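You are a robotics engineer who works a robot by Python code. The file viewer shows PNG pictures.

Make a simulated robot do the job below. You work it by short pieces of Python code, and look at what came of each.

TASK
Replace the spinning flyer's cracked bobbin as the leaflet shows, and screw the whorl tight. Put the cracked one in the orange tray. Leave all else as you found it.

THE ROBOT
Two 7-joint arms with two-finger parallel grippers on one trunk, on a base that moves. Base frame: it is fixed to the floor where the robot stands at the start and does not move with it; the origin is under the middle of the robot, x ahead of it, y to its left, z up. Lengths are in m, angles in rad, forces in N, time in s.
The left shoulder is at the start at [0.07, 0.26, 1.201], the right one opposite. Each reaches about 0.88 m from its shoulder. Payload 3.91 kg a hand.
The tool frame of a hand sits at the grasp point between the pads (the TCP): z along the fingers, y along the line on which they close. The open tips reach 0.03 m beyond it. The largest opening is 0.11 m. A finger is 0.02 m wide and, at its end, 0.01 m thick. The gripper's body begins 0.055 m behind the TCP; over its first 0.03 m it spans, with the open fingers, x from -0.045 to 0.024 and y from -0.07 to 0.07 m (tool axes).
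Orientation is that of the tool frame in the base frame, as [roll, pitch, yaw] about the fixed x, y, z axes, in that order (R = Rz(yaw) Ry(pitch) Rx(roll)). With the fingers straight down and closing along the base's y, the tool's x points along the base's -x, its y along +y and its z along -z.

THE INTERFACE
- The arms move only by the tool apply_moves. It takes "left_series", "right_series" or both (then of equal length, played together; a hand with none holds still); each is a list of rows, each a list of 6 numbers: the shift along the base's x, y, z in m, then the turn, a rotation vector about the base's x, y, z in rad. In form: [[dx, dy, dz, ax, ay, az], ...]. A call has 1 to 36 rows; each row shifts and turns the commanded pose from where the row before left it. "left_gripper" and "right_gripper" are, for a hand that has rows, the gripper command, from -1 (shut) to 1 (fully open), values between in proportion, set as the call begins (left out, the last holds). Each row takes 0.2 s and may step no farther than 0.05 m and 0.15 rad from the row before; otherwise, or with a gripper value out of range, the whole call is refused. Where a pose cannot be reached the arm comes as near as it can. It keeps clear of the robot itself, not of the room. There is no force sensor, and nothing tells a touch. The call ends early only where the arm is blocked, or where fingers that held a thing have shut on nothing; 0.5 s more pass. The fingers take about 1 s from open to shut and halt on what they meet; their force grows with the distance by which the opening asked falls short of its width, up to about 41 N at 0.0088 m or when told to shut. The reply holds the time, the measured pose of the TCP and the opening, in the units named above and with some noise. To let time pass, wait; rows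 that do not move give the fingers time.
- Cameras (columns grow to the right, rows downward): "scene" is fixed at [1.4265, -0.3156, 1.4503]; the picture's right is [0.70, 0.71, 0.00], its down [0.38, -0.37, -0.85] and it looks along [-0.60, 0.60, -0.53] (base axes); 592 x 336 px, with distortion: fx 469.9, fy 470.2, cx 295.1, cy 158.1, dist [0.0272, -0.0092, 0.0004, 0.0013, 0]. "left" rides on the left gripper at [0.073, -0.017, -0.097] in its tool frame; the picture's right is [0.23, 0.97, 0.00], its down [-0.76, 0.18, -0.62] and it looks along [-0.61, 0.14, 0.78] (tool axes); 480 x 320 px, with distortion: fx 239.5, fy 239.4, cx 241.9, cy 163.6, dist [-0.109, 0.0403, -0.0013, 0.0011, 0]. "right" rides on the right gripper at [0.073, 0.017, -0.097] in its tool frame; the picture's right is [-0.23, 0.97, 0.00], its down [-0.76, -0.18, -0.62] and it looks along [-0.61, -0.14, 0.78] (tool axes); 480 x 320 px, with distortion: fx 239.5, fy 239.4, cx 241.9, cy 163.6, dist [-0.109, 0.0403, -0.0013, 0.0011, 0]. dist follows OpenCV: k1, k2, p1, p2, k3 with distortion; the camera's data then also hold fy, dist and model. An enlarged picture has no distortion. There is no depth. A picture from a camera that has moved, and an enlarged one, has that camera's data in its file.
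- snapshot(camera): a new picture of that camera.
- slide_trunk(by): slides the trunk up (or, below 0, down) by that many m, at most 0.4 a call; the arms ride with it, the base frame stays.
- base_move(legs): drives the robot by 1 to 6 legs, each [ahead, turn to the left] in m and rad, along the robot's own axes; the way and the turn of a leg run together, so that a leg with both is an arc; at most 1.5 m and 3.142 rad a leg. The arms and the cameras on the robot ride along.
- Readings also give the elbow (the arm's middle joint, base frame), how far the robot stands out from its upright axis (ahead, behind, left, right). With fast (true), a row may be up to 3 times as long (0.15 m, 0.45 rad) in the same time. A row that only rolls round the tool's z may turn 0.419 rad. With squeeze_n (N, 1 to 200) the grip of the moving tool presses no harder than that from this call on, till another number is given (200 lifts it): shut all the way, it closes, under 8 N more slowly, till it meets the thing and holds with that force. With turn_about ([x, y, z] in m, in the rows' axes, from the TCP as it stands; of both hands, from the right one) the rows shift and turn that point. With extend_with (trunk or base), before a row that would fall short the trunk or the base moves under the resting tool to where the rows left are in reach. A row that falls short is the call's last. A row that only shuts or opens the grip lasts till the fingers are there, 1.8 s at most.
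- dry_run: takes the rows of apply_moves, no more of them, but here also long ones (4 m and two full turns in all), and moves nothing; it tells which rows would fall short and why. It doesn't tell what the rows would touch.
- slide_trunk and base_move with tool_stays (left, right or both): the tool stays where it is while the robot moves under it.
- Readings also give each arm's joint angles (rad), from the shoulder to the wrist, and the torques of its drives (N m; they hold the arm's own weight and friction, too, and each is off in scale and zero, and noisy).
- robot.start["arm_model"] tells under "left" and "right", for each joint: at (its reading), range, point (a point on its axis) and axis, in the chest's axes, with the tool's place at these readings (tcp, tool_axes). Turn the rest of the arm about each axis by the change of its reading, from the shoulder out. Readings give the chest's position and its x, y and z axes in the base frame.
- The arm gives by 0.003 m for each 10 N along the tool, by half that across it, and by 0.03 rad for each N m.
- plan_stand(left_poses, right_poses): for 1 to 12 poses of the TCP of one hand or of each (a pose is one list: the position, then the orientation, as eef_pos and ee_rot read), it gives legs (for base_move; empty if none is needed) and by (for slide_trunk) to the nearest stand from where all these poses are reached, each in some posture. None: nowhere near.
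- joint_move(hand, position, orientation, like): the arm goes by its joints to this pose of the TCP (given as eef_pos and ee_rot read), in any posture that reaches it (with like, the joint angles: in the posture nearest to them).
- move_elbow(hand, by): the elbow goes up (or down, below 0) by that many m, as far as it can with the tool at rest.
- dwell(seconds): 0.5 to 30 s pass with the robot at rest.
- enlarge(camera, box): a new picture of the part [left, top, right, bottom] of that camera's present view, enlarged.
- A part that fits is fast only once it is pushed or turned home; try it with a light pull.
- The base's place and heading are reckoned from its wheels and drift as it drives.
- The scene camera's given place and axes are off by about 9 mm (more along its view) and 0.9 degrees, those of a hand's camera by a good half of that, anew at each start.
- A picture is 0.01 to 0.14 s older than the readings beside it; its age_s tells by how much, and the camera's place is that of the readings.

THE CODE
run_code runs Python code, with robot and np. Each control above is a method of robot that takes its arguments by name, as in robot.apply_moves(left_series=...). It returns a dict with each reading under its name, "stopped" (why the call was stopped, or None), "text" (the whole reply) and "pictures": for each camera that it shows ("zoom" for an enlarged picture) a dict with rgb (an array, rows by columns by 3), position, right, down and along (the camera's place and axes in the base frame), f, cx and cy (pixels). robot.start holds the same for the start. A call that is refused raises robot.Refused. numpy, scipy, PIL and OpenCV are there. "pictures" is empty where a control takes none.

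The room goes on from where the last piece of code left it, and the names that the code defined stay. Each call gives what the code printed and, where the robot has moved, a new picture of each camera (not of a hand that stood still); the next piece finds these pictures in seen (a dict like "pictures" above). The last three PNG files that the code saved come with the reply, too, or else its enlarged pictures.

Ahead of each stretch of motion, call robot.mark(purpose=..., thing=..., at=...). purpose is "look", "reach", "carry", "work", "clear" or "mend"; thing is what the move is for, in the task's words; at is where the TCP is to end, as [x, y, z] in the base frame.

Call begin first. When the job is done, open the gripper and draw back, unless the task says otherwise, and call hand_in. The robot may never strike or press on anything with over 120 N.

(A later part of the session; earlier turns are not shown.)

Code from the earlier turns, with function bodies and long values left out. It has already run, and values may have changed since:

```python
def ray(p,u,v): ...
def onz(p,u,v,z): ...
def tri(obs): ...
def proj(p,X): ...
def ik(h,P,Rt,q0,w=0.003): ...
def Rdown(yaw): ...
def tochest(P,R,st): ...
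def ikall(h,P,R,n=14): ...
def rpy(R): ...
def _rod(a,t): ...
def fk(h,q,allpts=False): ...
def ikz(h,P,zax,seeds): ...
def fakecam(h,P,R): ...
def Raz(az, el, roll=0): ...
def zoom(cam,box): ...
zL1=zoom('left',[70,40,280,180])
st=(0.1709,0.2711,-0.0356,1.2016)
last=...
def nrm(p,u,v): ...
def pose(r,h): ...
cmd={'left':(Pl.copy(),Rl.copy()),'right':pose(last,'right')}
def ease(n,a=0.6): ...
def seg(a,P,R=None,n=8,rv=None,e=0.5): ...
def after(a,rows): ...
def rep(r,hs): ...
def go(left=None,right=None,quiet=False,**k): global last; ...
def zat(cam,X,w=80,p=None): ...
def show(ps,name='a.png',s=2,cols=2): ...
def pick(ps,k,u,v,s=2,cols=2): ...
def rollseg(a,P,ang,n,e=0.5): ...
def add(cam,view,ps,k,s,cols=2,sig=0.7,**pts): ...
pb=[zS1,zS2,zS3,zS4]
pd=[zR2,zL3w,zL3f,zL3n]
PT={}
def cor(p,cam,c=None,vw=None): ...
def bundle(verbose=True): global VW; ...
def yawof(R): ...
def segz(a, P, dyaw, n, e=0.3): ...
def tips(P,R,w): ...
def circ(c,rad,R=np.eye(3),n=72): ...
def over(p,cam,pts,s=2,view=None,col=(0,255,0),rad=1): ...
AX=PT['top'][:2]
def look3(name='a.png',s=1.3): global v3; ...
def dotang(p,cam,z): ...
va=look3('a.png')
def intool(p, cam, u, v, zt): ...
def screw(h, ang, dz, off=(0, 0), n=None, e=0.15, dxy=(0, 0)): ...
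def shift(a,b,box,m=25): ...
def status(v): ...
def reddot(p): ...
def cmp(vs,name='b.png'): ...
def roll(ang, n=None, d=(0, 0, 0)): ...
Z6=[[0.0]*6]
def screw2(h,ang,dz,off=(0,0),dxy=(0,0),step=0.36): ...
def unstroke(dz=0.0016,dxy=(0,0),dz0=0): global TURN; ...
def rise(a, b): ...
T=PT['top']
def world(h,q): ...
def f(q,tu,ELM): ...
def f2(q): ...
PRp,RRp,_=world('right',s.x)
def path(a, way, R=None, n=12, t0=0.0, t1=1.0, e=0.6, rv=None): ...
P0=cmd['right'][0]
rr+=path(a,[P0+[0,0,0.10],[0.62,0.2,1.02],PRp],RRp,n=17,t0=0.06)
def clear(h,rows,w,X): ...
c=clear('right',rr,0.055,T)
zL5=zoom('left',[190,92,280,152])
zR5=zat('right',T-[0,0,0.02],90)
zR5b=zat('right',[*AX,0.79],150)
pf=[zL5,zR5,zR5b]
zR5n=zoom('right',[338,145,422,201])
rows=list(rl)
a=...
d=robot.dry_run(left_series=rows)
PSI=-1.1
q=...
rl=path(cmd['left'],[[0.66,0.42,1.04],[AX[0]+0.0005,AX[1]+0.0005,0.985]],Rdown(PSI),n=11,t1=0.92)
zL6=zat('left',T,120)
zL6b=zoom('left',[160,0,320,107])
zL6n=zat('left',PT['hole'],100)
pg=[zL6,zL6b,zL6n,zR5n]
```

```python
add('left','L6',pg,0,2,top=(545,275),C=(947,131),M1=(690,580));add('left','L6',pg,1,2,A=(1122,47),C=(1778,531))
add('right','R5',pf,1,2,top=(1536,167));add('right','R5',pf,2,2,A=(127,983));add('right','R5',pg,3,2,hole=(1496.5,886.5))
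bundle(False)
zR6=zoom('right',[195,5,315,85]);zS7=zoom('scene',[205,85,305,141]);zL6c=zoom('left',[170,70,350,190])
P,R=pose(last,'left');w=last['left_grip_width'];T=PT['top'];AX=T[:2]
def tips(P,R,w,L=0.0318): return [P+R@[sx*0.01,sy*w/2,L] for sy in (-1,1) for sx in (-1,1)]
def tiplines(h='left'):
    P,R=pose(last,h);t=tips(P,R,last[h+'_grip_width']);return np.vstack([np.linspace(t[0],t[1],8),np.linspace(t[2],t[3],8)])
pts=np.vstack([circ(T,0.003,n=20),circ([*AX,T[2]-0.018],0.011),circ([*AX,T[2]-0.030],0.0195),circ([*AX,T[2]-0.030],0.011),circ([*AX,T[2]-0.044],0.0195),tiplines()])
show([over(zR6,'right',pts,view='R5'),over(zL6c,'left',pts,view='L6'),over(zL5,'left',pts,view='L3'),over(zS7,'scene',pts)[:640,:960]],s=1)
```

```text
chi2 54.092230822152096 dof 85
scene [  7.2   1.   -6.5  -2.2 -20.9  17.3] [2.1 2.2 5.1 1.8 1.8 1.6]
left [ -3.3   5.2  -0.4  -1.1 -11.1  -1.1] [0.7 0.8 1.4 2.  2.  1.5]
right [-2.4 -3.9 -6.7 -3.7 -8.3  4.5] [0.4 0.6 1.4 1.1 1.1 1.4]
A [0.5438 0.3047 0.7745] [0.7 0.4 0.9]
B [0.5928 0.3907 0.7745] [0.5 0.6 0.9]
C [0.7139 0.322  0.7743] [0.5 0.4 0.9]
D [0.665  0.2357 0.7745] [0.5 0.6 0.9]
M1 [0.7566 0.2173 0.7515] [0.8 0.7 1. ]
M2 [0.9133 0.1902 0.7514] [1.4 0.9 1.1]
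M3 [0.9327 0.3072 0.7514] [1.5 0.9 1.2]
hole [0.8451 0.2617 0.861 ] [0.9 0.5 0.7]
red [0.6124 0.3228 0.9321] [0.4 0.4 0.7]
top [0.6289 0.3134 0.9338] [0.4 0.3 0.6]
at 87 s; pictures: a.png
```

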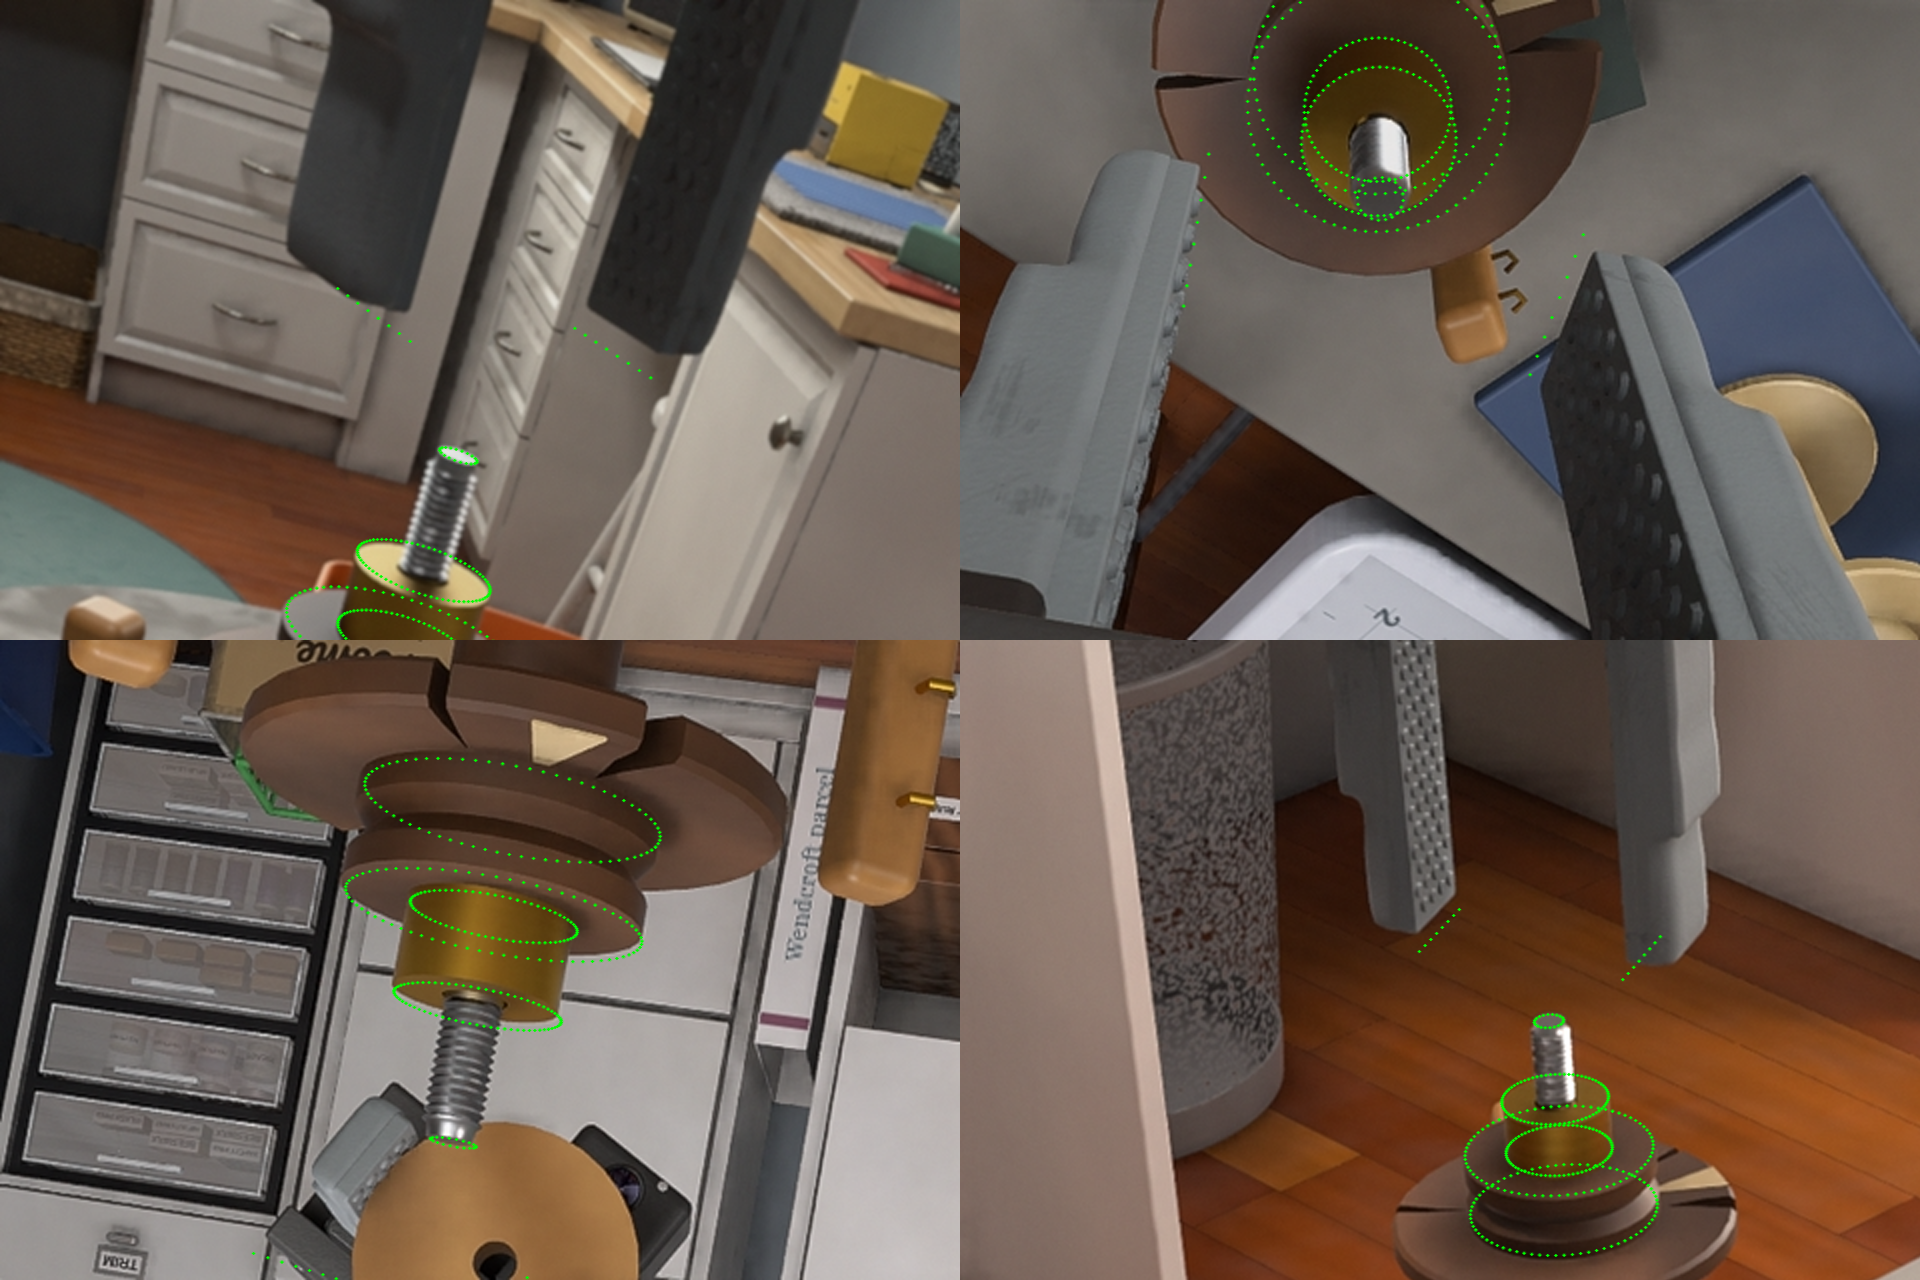

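```python
def tips(P,R,w,L=0.0295): return [P+R@[sx*0.01,sy*w/2,L] for sy in (-1,1) for sx in (-1,1)]
r=go(left=seg(cmd['left'],[0.629,0.3134,0.9358],n=6))
def lookL(name='a.png',pts=None,rb=[195,35,305,109],lb=[170,55,350,175],sb=[205,95,305,151]):
    v=[zoom('right',rb),zoom('left',lb),zoom('scene',sb),zoom('scene',[210,145,310,201])]
    if pts is None: pts=np.zeros((0,3))
    show([over(v[0],'right',pts,view='R5'),over(v[1],'left',[]),over(v[2],'scene',pts)[:640,100:1060],over(v[3],'scene',[])[:640,100:1060]],name,s=0.9)
    print('holder px',shift(va[2],v[3],(185,245,240,325)),shift(va[2],v[3],(410,210,450,290)),'flyer bar px',shift(va[2],v[3],(288,185,340,238)))
    return v
u0=lookL('a.png',tiplines())
```

```text
t 89.0 stopped None
left [0.6291 0.3139 0.9364] err mm [0.1 0.5 0.6] mrad [-1.  1.  0.] w 0.0445 
   q [1.909, 0.093, -2.061, 1.897, -1.035, 0.182, 2.276] tau [19.93, 2.15, 4.2, -0.65, -0.06, 0.1, 0.25]
holder px [-0.22  0.18  0.98] [0.08 0.09 1.  ] flyer bar px [ 0.65 -0.13  0.96]
at 89 s; pictures: scene, left, a.png
```

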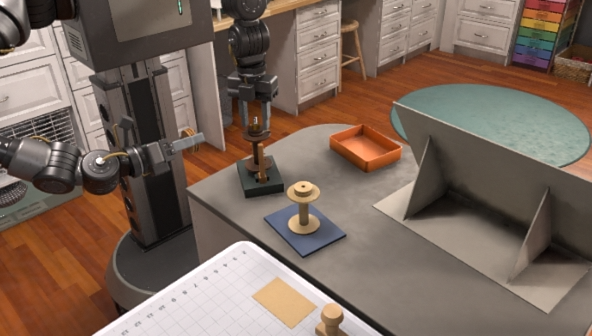

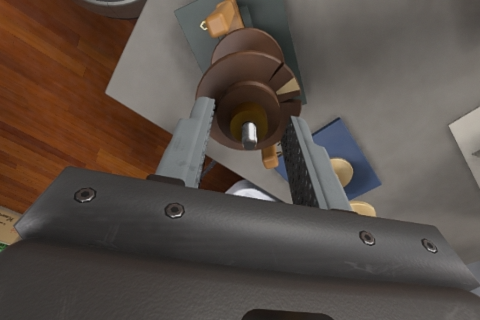

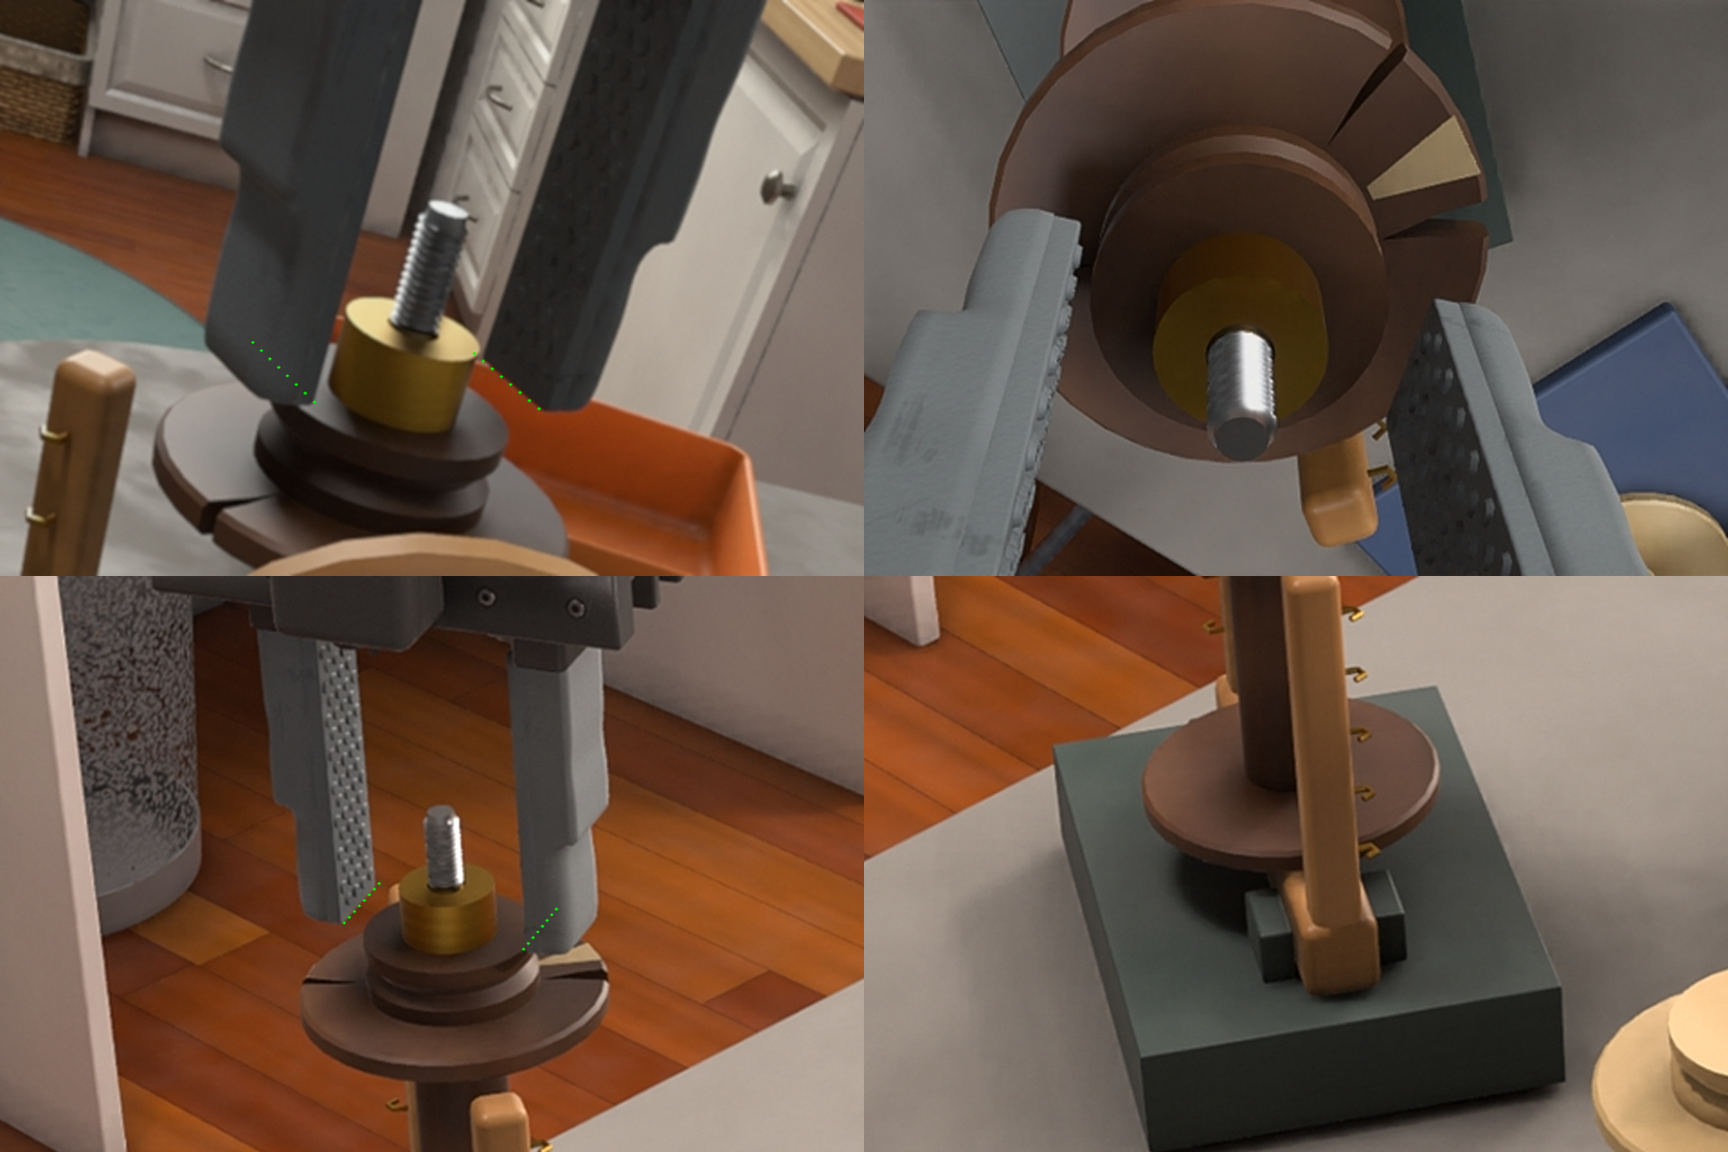

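```python
r=go(left=[[0,0,-0.001,0,0,0]]+Z6*5,left_gripper=-1,squeeze_n=18)
u1=lookL('a.png');cmd_sp=cmd['left'][0].copy()
assert 0.017<r['left_grip_width']<0.024
robot.mark(purpose='carry',thing='spacer',at=[0.66,0.46,0.779])
r=go(left=seg(cmd['left'],cmd['left'][0]+[0,0,0.012],n=4))
u2=lookL('b.png')
```

```text
t 90.6 stopped None
left [0.6304 0.314  0.935 ] err mm [1.4 0.6 0.2] mrad [1. 2. 0.] w 0.0213 
   q [1.908, 0.091, -2.063, 1.895, -1.035, 0.182, 2.274] tau [19.22, 2.06, 3.84, -0.9, -0.14, 0.06, 0.38]
holder px [-0.22  0.18  0.98] [0.07 0.08 1.  ] flyer bar px [ 0.74 -0.24  0.96]
t 91.8 stopped None
left [0.6298 0.3126 0.9466] err mm [ 0.8 -0.8 -0.2] mrad [ 2.  4. -2.] w 0.0208 
   q [1.937, 0.091, -2.065, 1.904, -1.026, 0.206, 2.283] tau [20.74, 2.58, 4.33, -2.17, -0.26, 0.18, 0.36]
holder px [-0.22  0.18  0.98] [0.08 0.09 1.  ] flyer bar px [ 0.66 -0.21  0.95]
at 92 s; pictures: scene, left, a.png, b.png
```

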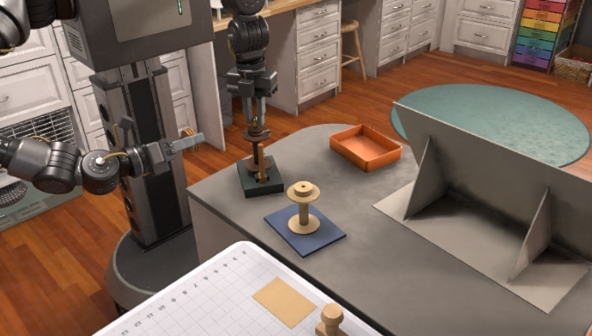

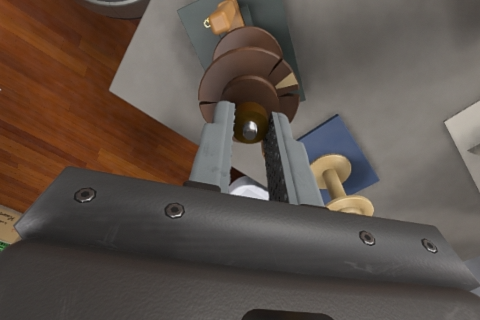

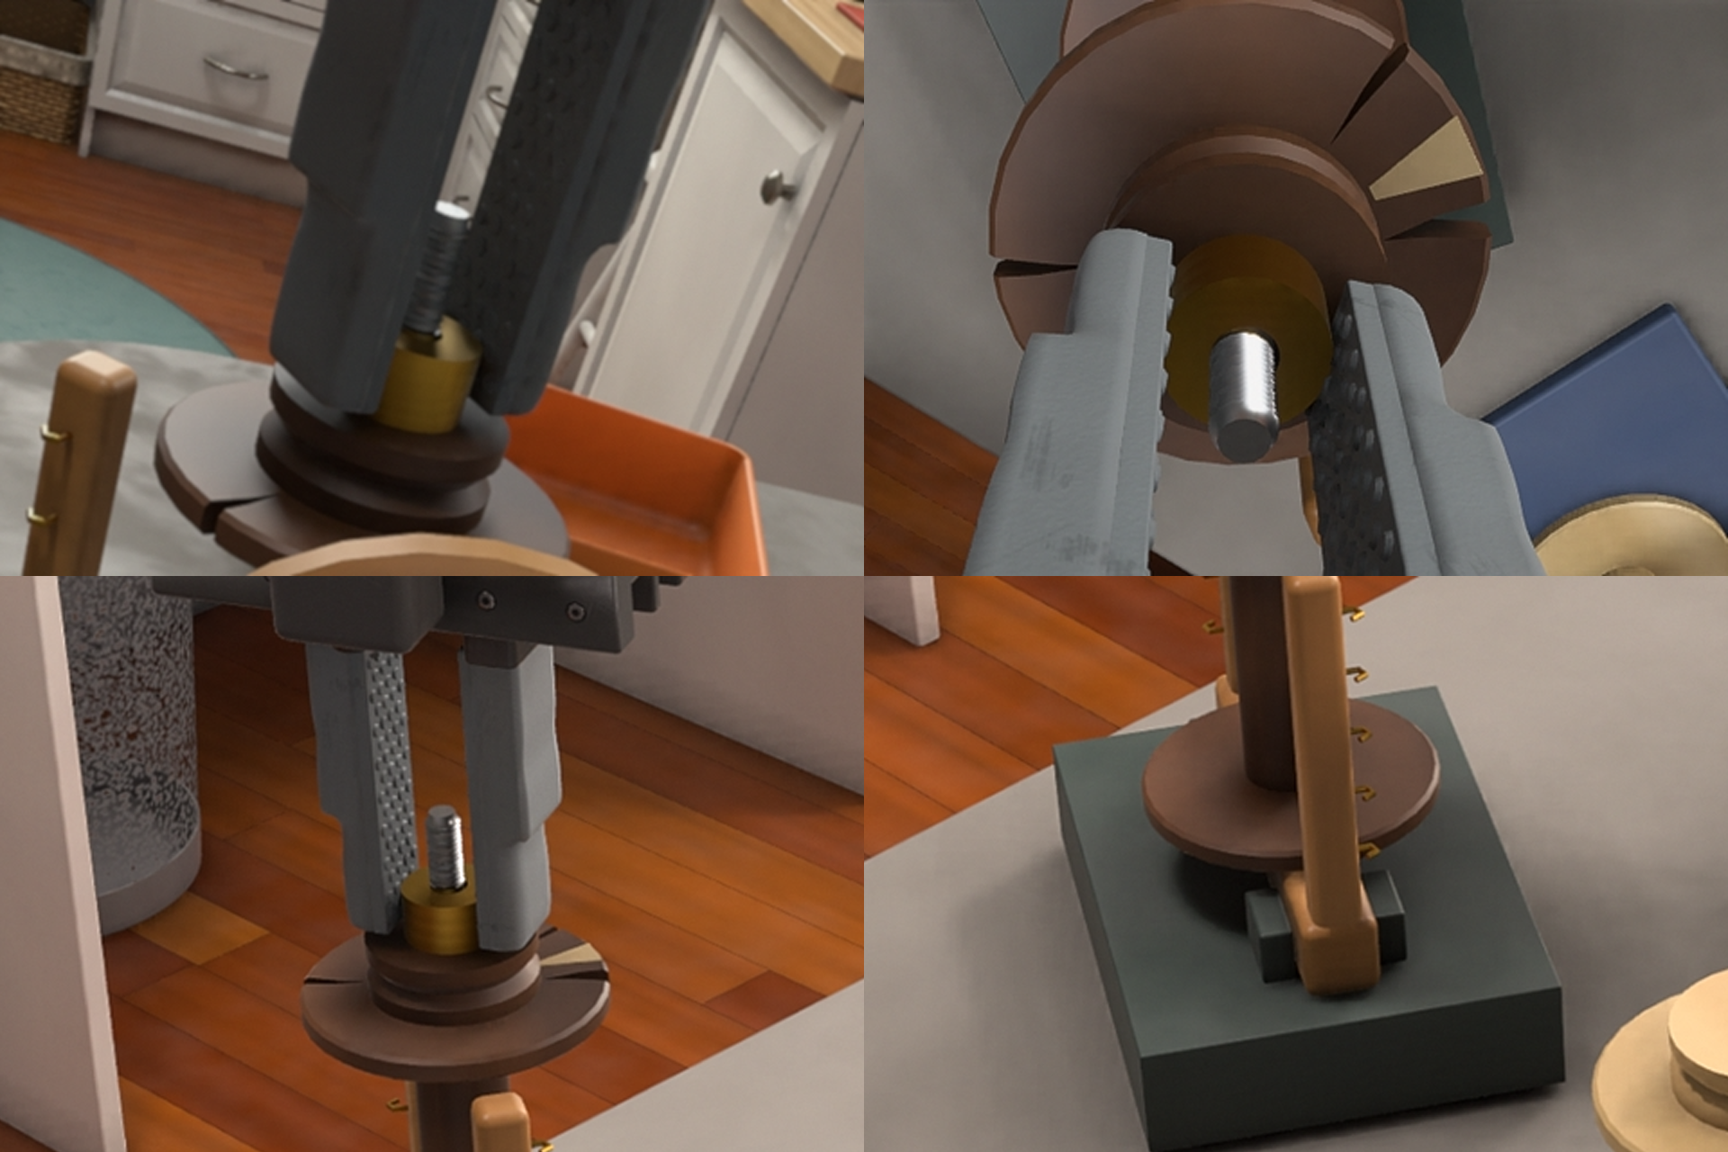

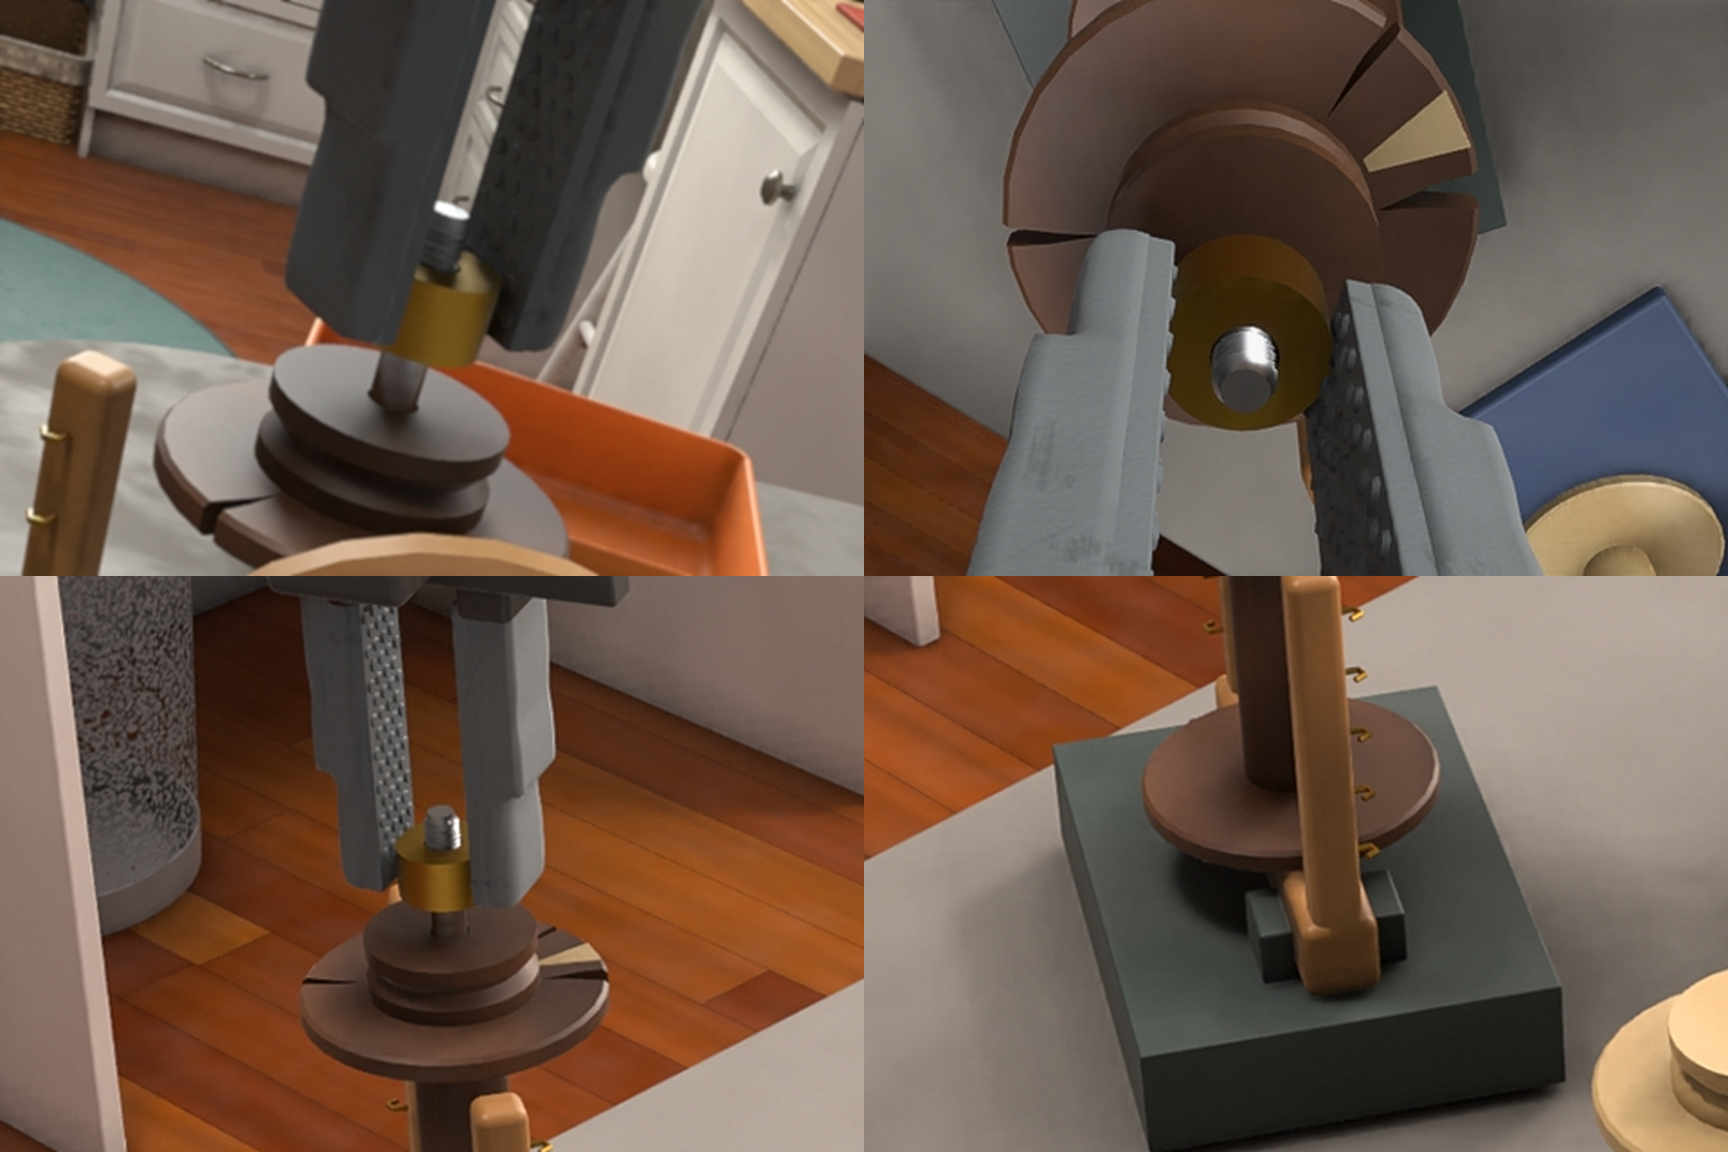

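```python
def zon(p,cam,u,v,xy,view=None):
    o,d=ray(cor(p,cam,vw=VW.get(view)),u,v);t=(np.array(xy)-o[:2])@d[:2]/(d[:2]@d[:2]);return o+t*d
for cam,pk,n in [('scene',pick(pb,1,1546,420,1.5),'C'),('scene',pick(pb,1,1201,478,1.5),'D'),('left',pick(pd,2,913,751),'C'),('scene',pick(pb,3,1315,978,1.5),'M2')]:
    print(zon(pk[0],cam,pk[1],pk[2],PT[n][:2]))
SP=np.array([0.66,0.465])
rl=[[0,0,0.006,0,0,0],[0,0,0.010,0,0,0],[0,0,0.013,0,0,0]];a=after(cmd['left'],rl)
rl+=path(a,[a[0]+[0,0,0.05],[*SP,1.03],[*SP,0.92],[*SP,0.79]],n=14)
print(clear('left',rl,0.021,T))
r=go(left=rl)
zs=zat('scene',[*SP,0.76],100);zl=zoom('left',[170,55,350,175]);show([zs,zl],s=1.6)
```

```text
[0.7138 0.3219 0.7473]
[0.6647 0.2354 0.748 ]
[0.7137 0.322  0.7462]
[0.9134 0.1903 0.7461]
max step 0.0353 0.0
[[0.629  0.3134 0.9528 0.9208 0.0194]
 [0.629  0.3134 0.9628 0.9308 0.0147]
 [0.629  0.3134 0.9758 0.9438 0.0175]
 [0.6292 0.3144 0.9822 0.9502 0.0213]
 [0.63   0.3185 0.9898 0.9578 0.0258]
 [0.632  0.3279 0.9976 0.9656 0.0319]
 [0.6352 0.3439 1.0036 0.9716 0.0405]
 [0.6398 0.3662 1.005  0.973  0.0524]
 [0.6451 0.3923 0.9988 0.9668 0.0691]
 [0.6503 0.4176 0.9831 0.9511 0.0881]
 [0.6545 0.4383 0.9581 0.9261 0.1076]
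 [0.6574 0.4523 0.9264 0.8944 0.1278]
 [0.659  0.4601 0.892  0.86   0.1491]
 [0.6597 0.4635 0.859  0.827  0.1706]
 [0.6599 0.4647 0.8303 0.7983 0.1907]
 [0.66   0.465  0.8074 0.7754 0.2078]
 [0.66   0.465  0.79   0.758  0.2213]]
t 95.6 stopped None
left [0.6595 0.4653 0.7902] err mm [-0.5  0.3  0.2] mrad [ 2.  4. -2.] w 0.0208 
   q [1.588, 0.435, -2.171, 1.785, -0.986, -0.101, 1.82] tau [21.79, -0.95, 4.4, 1.68, -0.14, 0.11, 0.32]
at 96 s; pictures: scene, left, a.png
```

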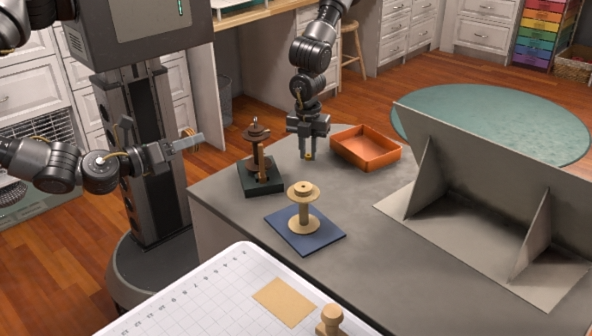

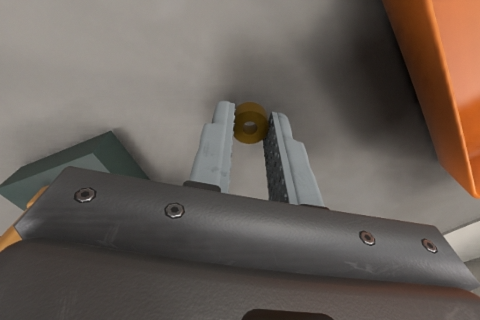

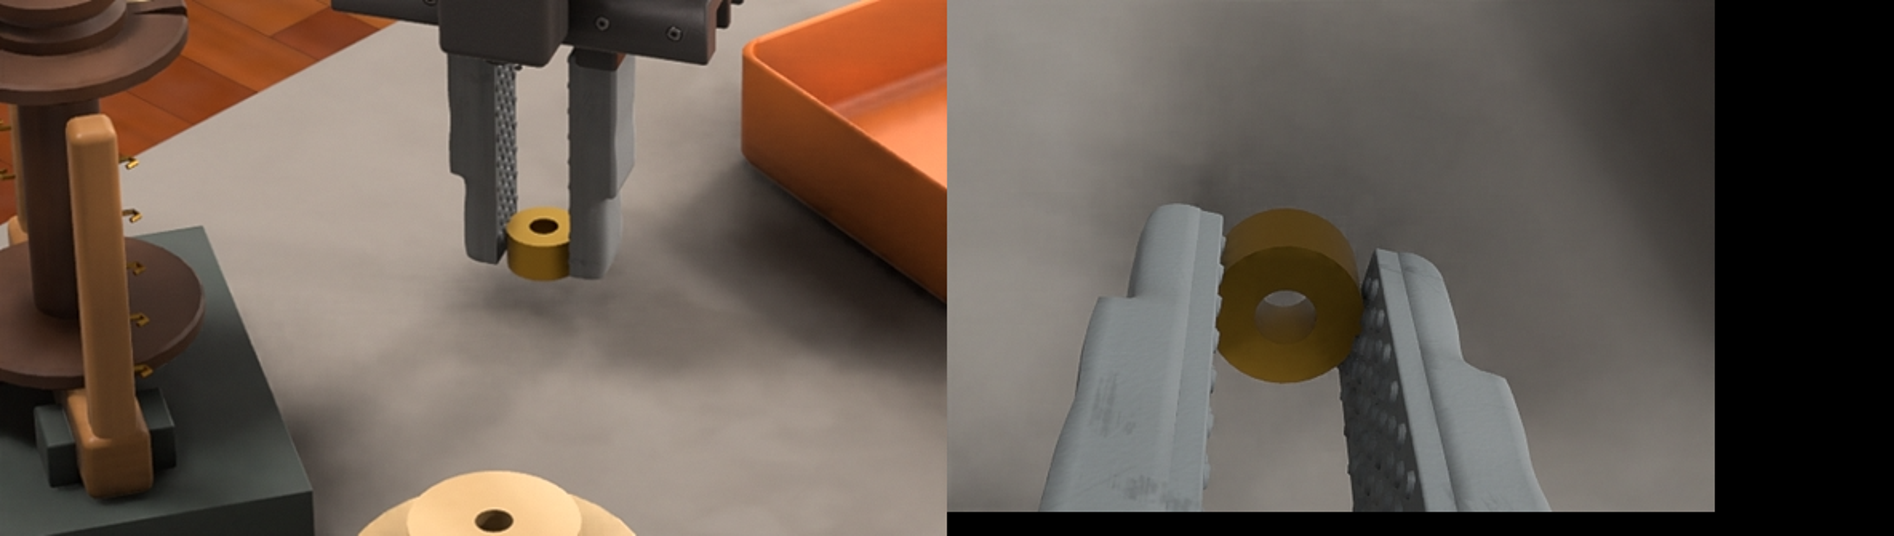

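```python
zl_sp_held=zl
r=go(left=seg(cmd['left'],[*SP,0.7775],n=4))
zl1=zoom('left',[170,55,350,175]);zs1=zat('scene',[*SP,0.76],100)
robot.mark(purpose='clear',thing='spacer',at=[0.66,0.465,0.83])
r=go(left=Z6,left_gripper=-0.2)
zl2=zoom('left',[170,55,350,175]);zs2=zat('scene',[*SP,0.76],100)
print(shift(zl,zl1,(190,170,235,225)),shift(zl1,zl2,(190,170,235,225)))
show([zs1,zl1,zs2,zl2],s=1.3)
robot.mark(purpose='reach',thing='cracked bobbin',at=[0.629,0.313,0.921])
rl=path(cmd['left'],[[*SP,0.92],[*SP,1.03],[0.629,0.3134,1.02],[0.629,0.3134,0.975]],n=14)
print(clear('left',rl,0.06,T)[5:])
rl+=[[0,0,-0.012,0,0,0],[0,0,-0.013,0,0,0],[0,0,-0.012,0,0,0],[0,0,-0.009,0,0,0],[0,0,-0.005,0,0,0],[0,0,-0.003,0,0,0]]
r=go(left=rl,left_gripper=0.15)
u3=lookL('b.png',tiplines())
```

```text
t 96.7 stopped None
left [0.6605 0.4654 0.7778] err mm [0.5 0.4 0.3] mrad [ 1.  3. -1.] w 0.0208 
   q [1.562, 0.429, -2.176, 1.761, -0.974, -0.115, 1.805] tau [21.16, -0.02, 4.51, 1.32, -0.04, 0.12, 0.22]
t 97.5 stopped None
left [0.661  0.4652 0.7776] err mm [1.  0.2 0.1] mrad [ 1.  3. -1.] w 0.0437 
   q [1.56, 0.428, -2.175, 1.759, -0.974, -0.113, 1.803] tau [20.73, -0.39, 3.9, 0.98, -0.12, 0.2, 0.24]
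[23.58 25.    0.42] [-0.15  1.39  0.97]
max step 0.0368 0.0
[[0.6545 0.4383 0.9555 0.9235 0.0985]
 [0.6503 0.4176 0.9808 0.9488 0.0792]
 [0.6451 0.3923 0.9963 0.9643 0.062 ]
 [0.6398 0.3662 1.0023 0.9703 0.0488]
 [0.6352 0.3439 1.0009 0.9689 0.0393]
 [0.632  0.3279 0.9951 0.9631 0.0359]
 [0.63   0.3185 0.9878 0.9558 0.0351]
 [0.6292 0.3144 0.9808 0.9488 0.0342]
 [0.629  0.3134 0.975  0.943  0.0328]]
t 101.9 stopped None
left [0.6297 0.3142 0.9206] err mm [ 0.7  0.8 -0.4] mrad [ 0.  4. -1.] w 0.0637 
   q [1.813, 0.115, -1.974, 1.873, -1.145, 0.126, 2.241] tau [20.39, 0.36, 4.45, -0.6, -0.08, 0.08, 0.3]
holder px [-0.22  0.18  0.98] [0.07 0.08 1.  ] flyer bar px [ 0.66 -0.22  0.95]
at 102 s; pictures: scene, left, a.png, b.png
```

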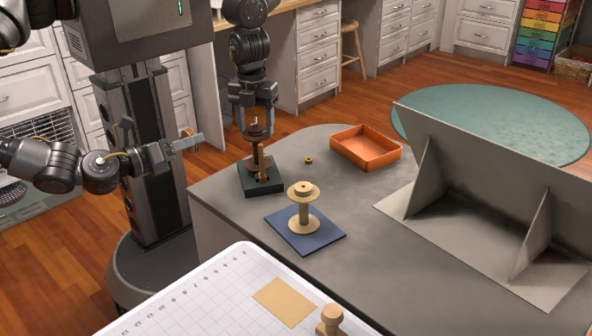

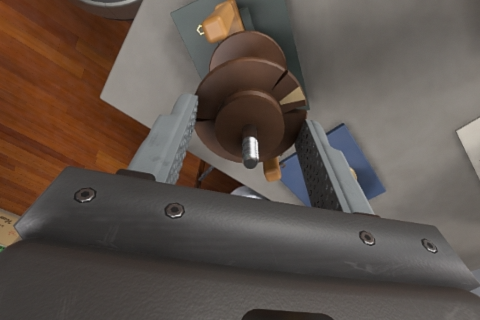

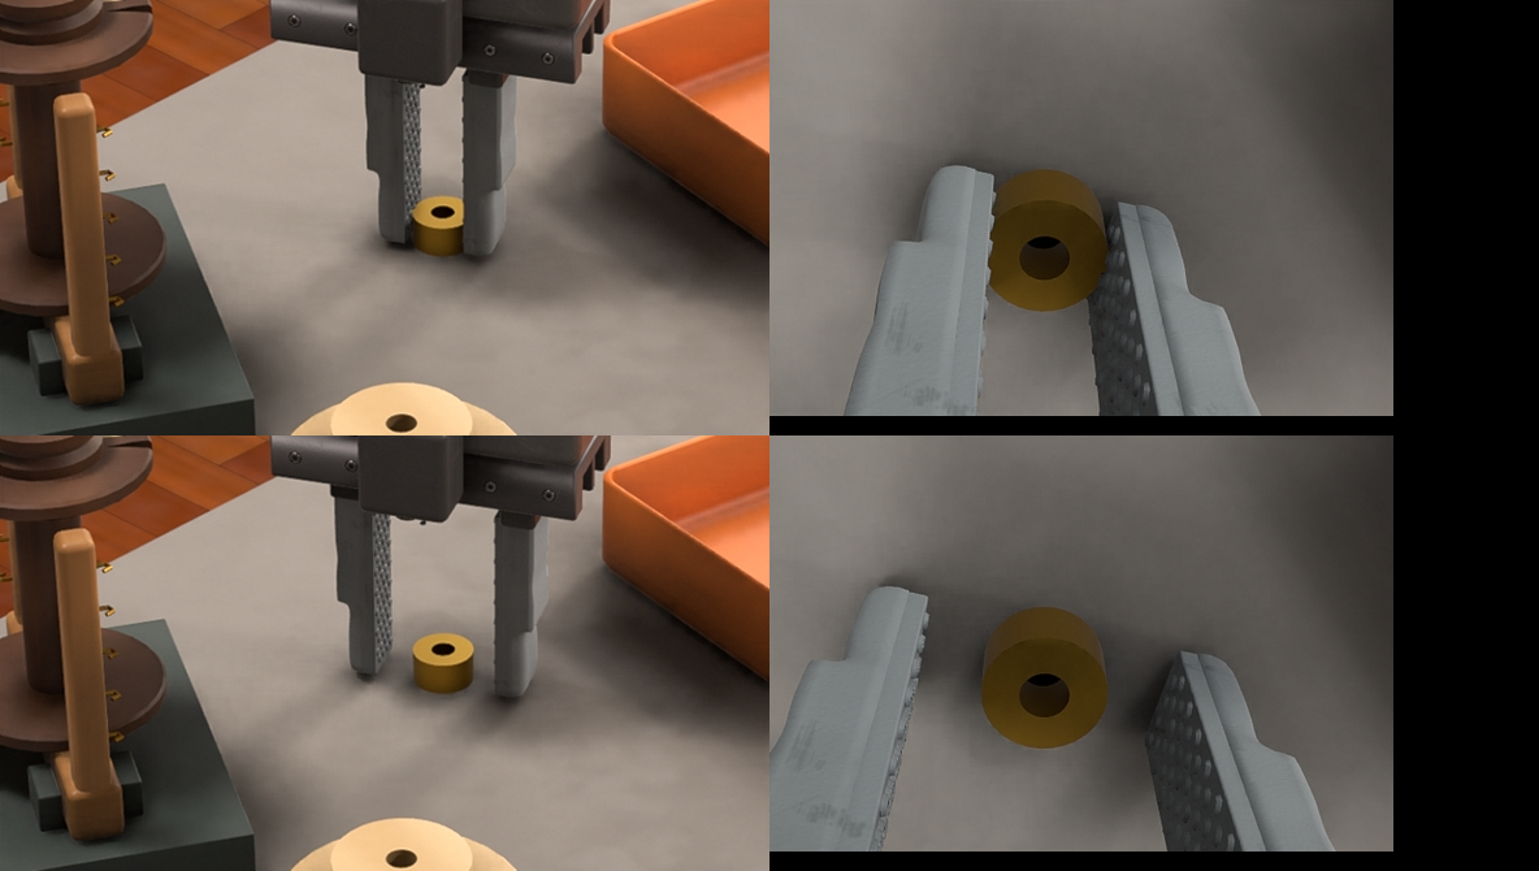

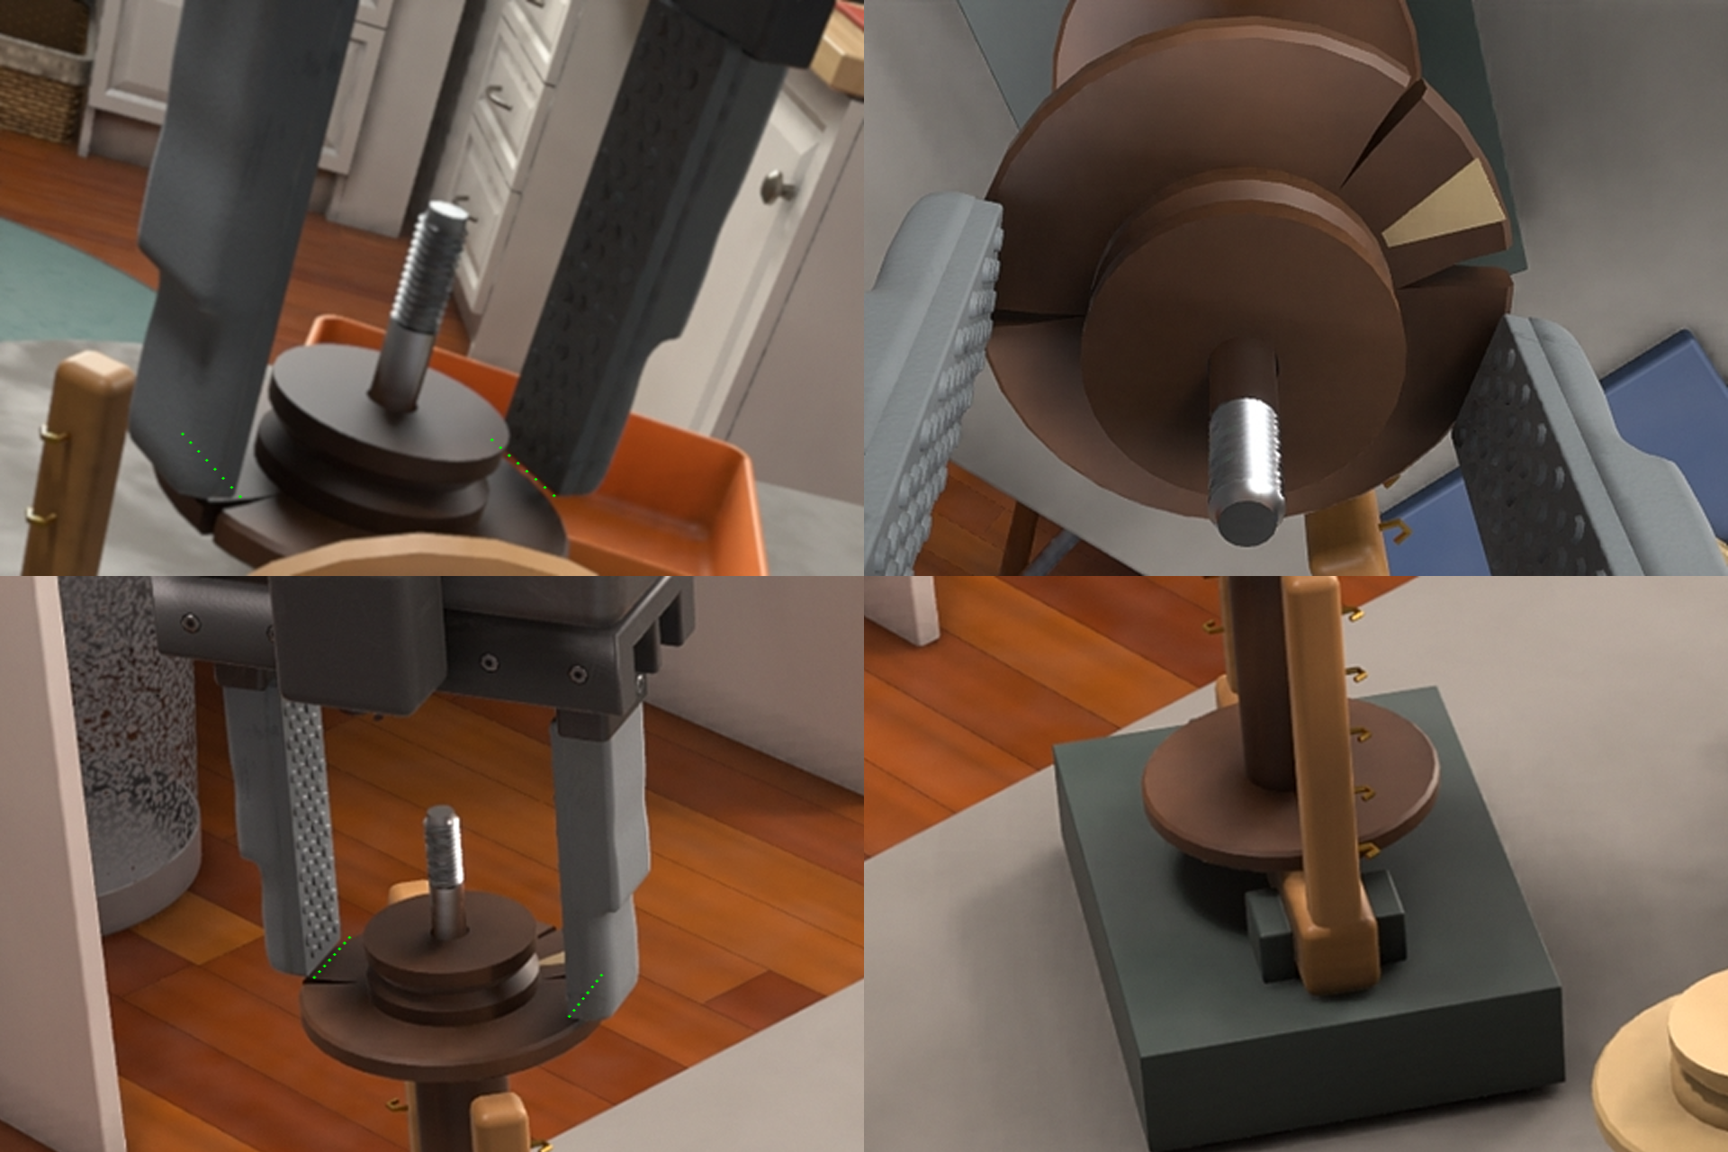

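```python
r=go(left=Z6,left_gripper=-1,squeeze_n=25);cmd_bob=cmd['left'][0].copy()
assert 0.034<r['left_grip_width']<0.041
u4=lookL('a.png')
robot.mark(purpose='carry',thing='cracked bobbin',at=[0.74,0.62,0.878])
r=go(left=seg(cmd['left'],cmd['left'][0]+[0,0,0.012],n=4))
u5=lookL('a.png')
zT=zoom('scene',[315,118,415,178]);show([zT,zL1],'b.png',s=1.6)
```

```text
t 103.5 stopped None
left [0.6293 0.3145 0.9211] err mm [0.3 1.1 0.1] mrad [ 1.  3. -1.] w 0.0382 
   q [1.813, 0.117, -1.972, 1.876, -1.145, 0.124, 2.241] tau [20.35, 0.26, 4.34, -1.51, -0.14, 0.15, 0.21]
holder px [-0.21  0.18  0.98] [0.07 0.08 1.  ] flyer bar px [ 0.66 -0.23  0.95]
t 104.6 stopped None
left [0.6305 0.3126 0.9332] err mm [ 1.5 -0.8  0.2] mrad [ 0.  4. -1.] w 0.0382 
   q [1.834, 0.12, -1.957, 1.881, -1.157, 0.147, 2.244] tau [20.71, 1.47, 4.82, -1.75, -0.3, 0.21, 0.24]
holder px [-0.16  0.14  0.99] [0.07 0.08 1.  ] flyer bar px [ 0.7  -0.27  0.95]
at 105 s; pictures: scene, left, a.png, b.png
```

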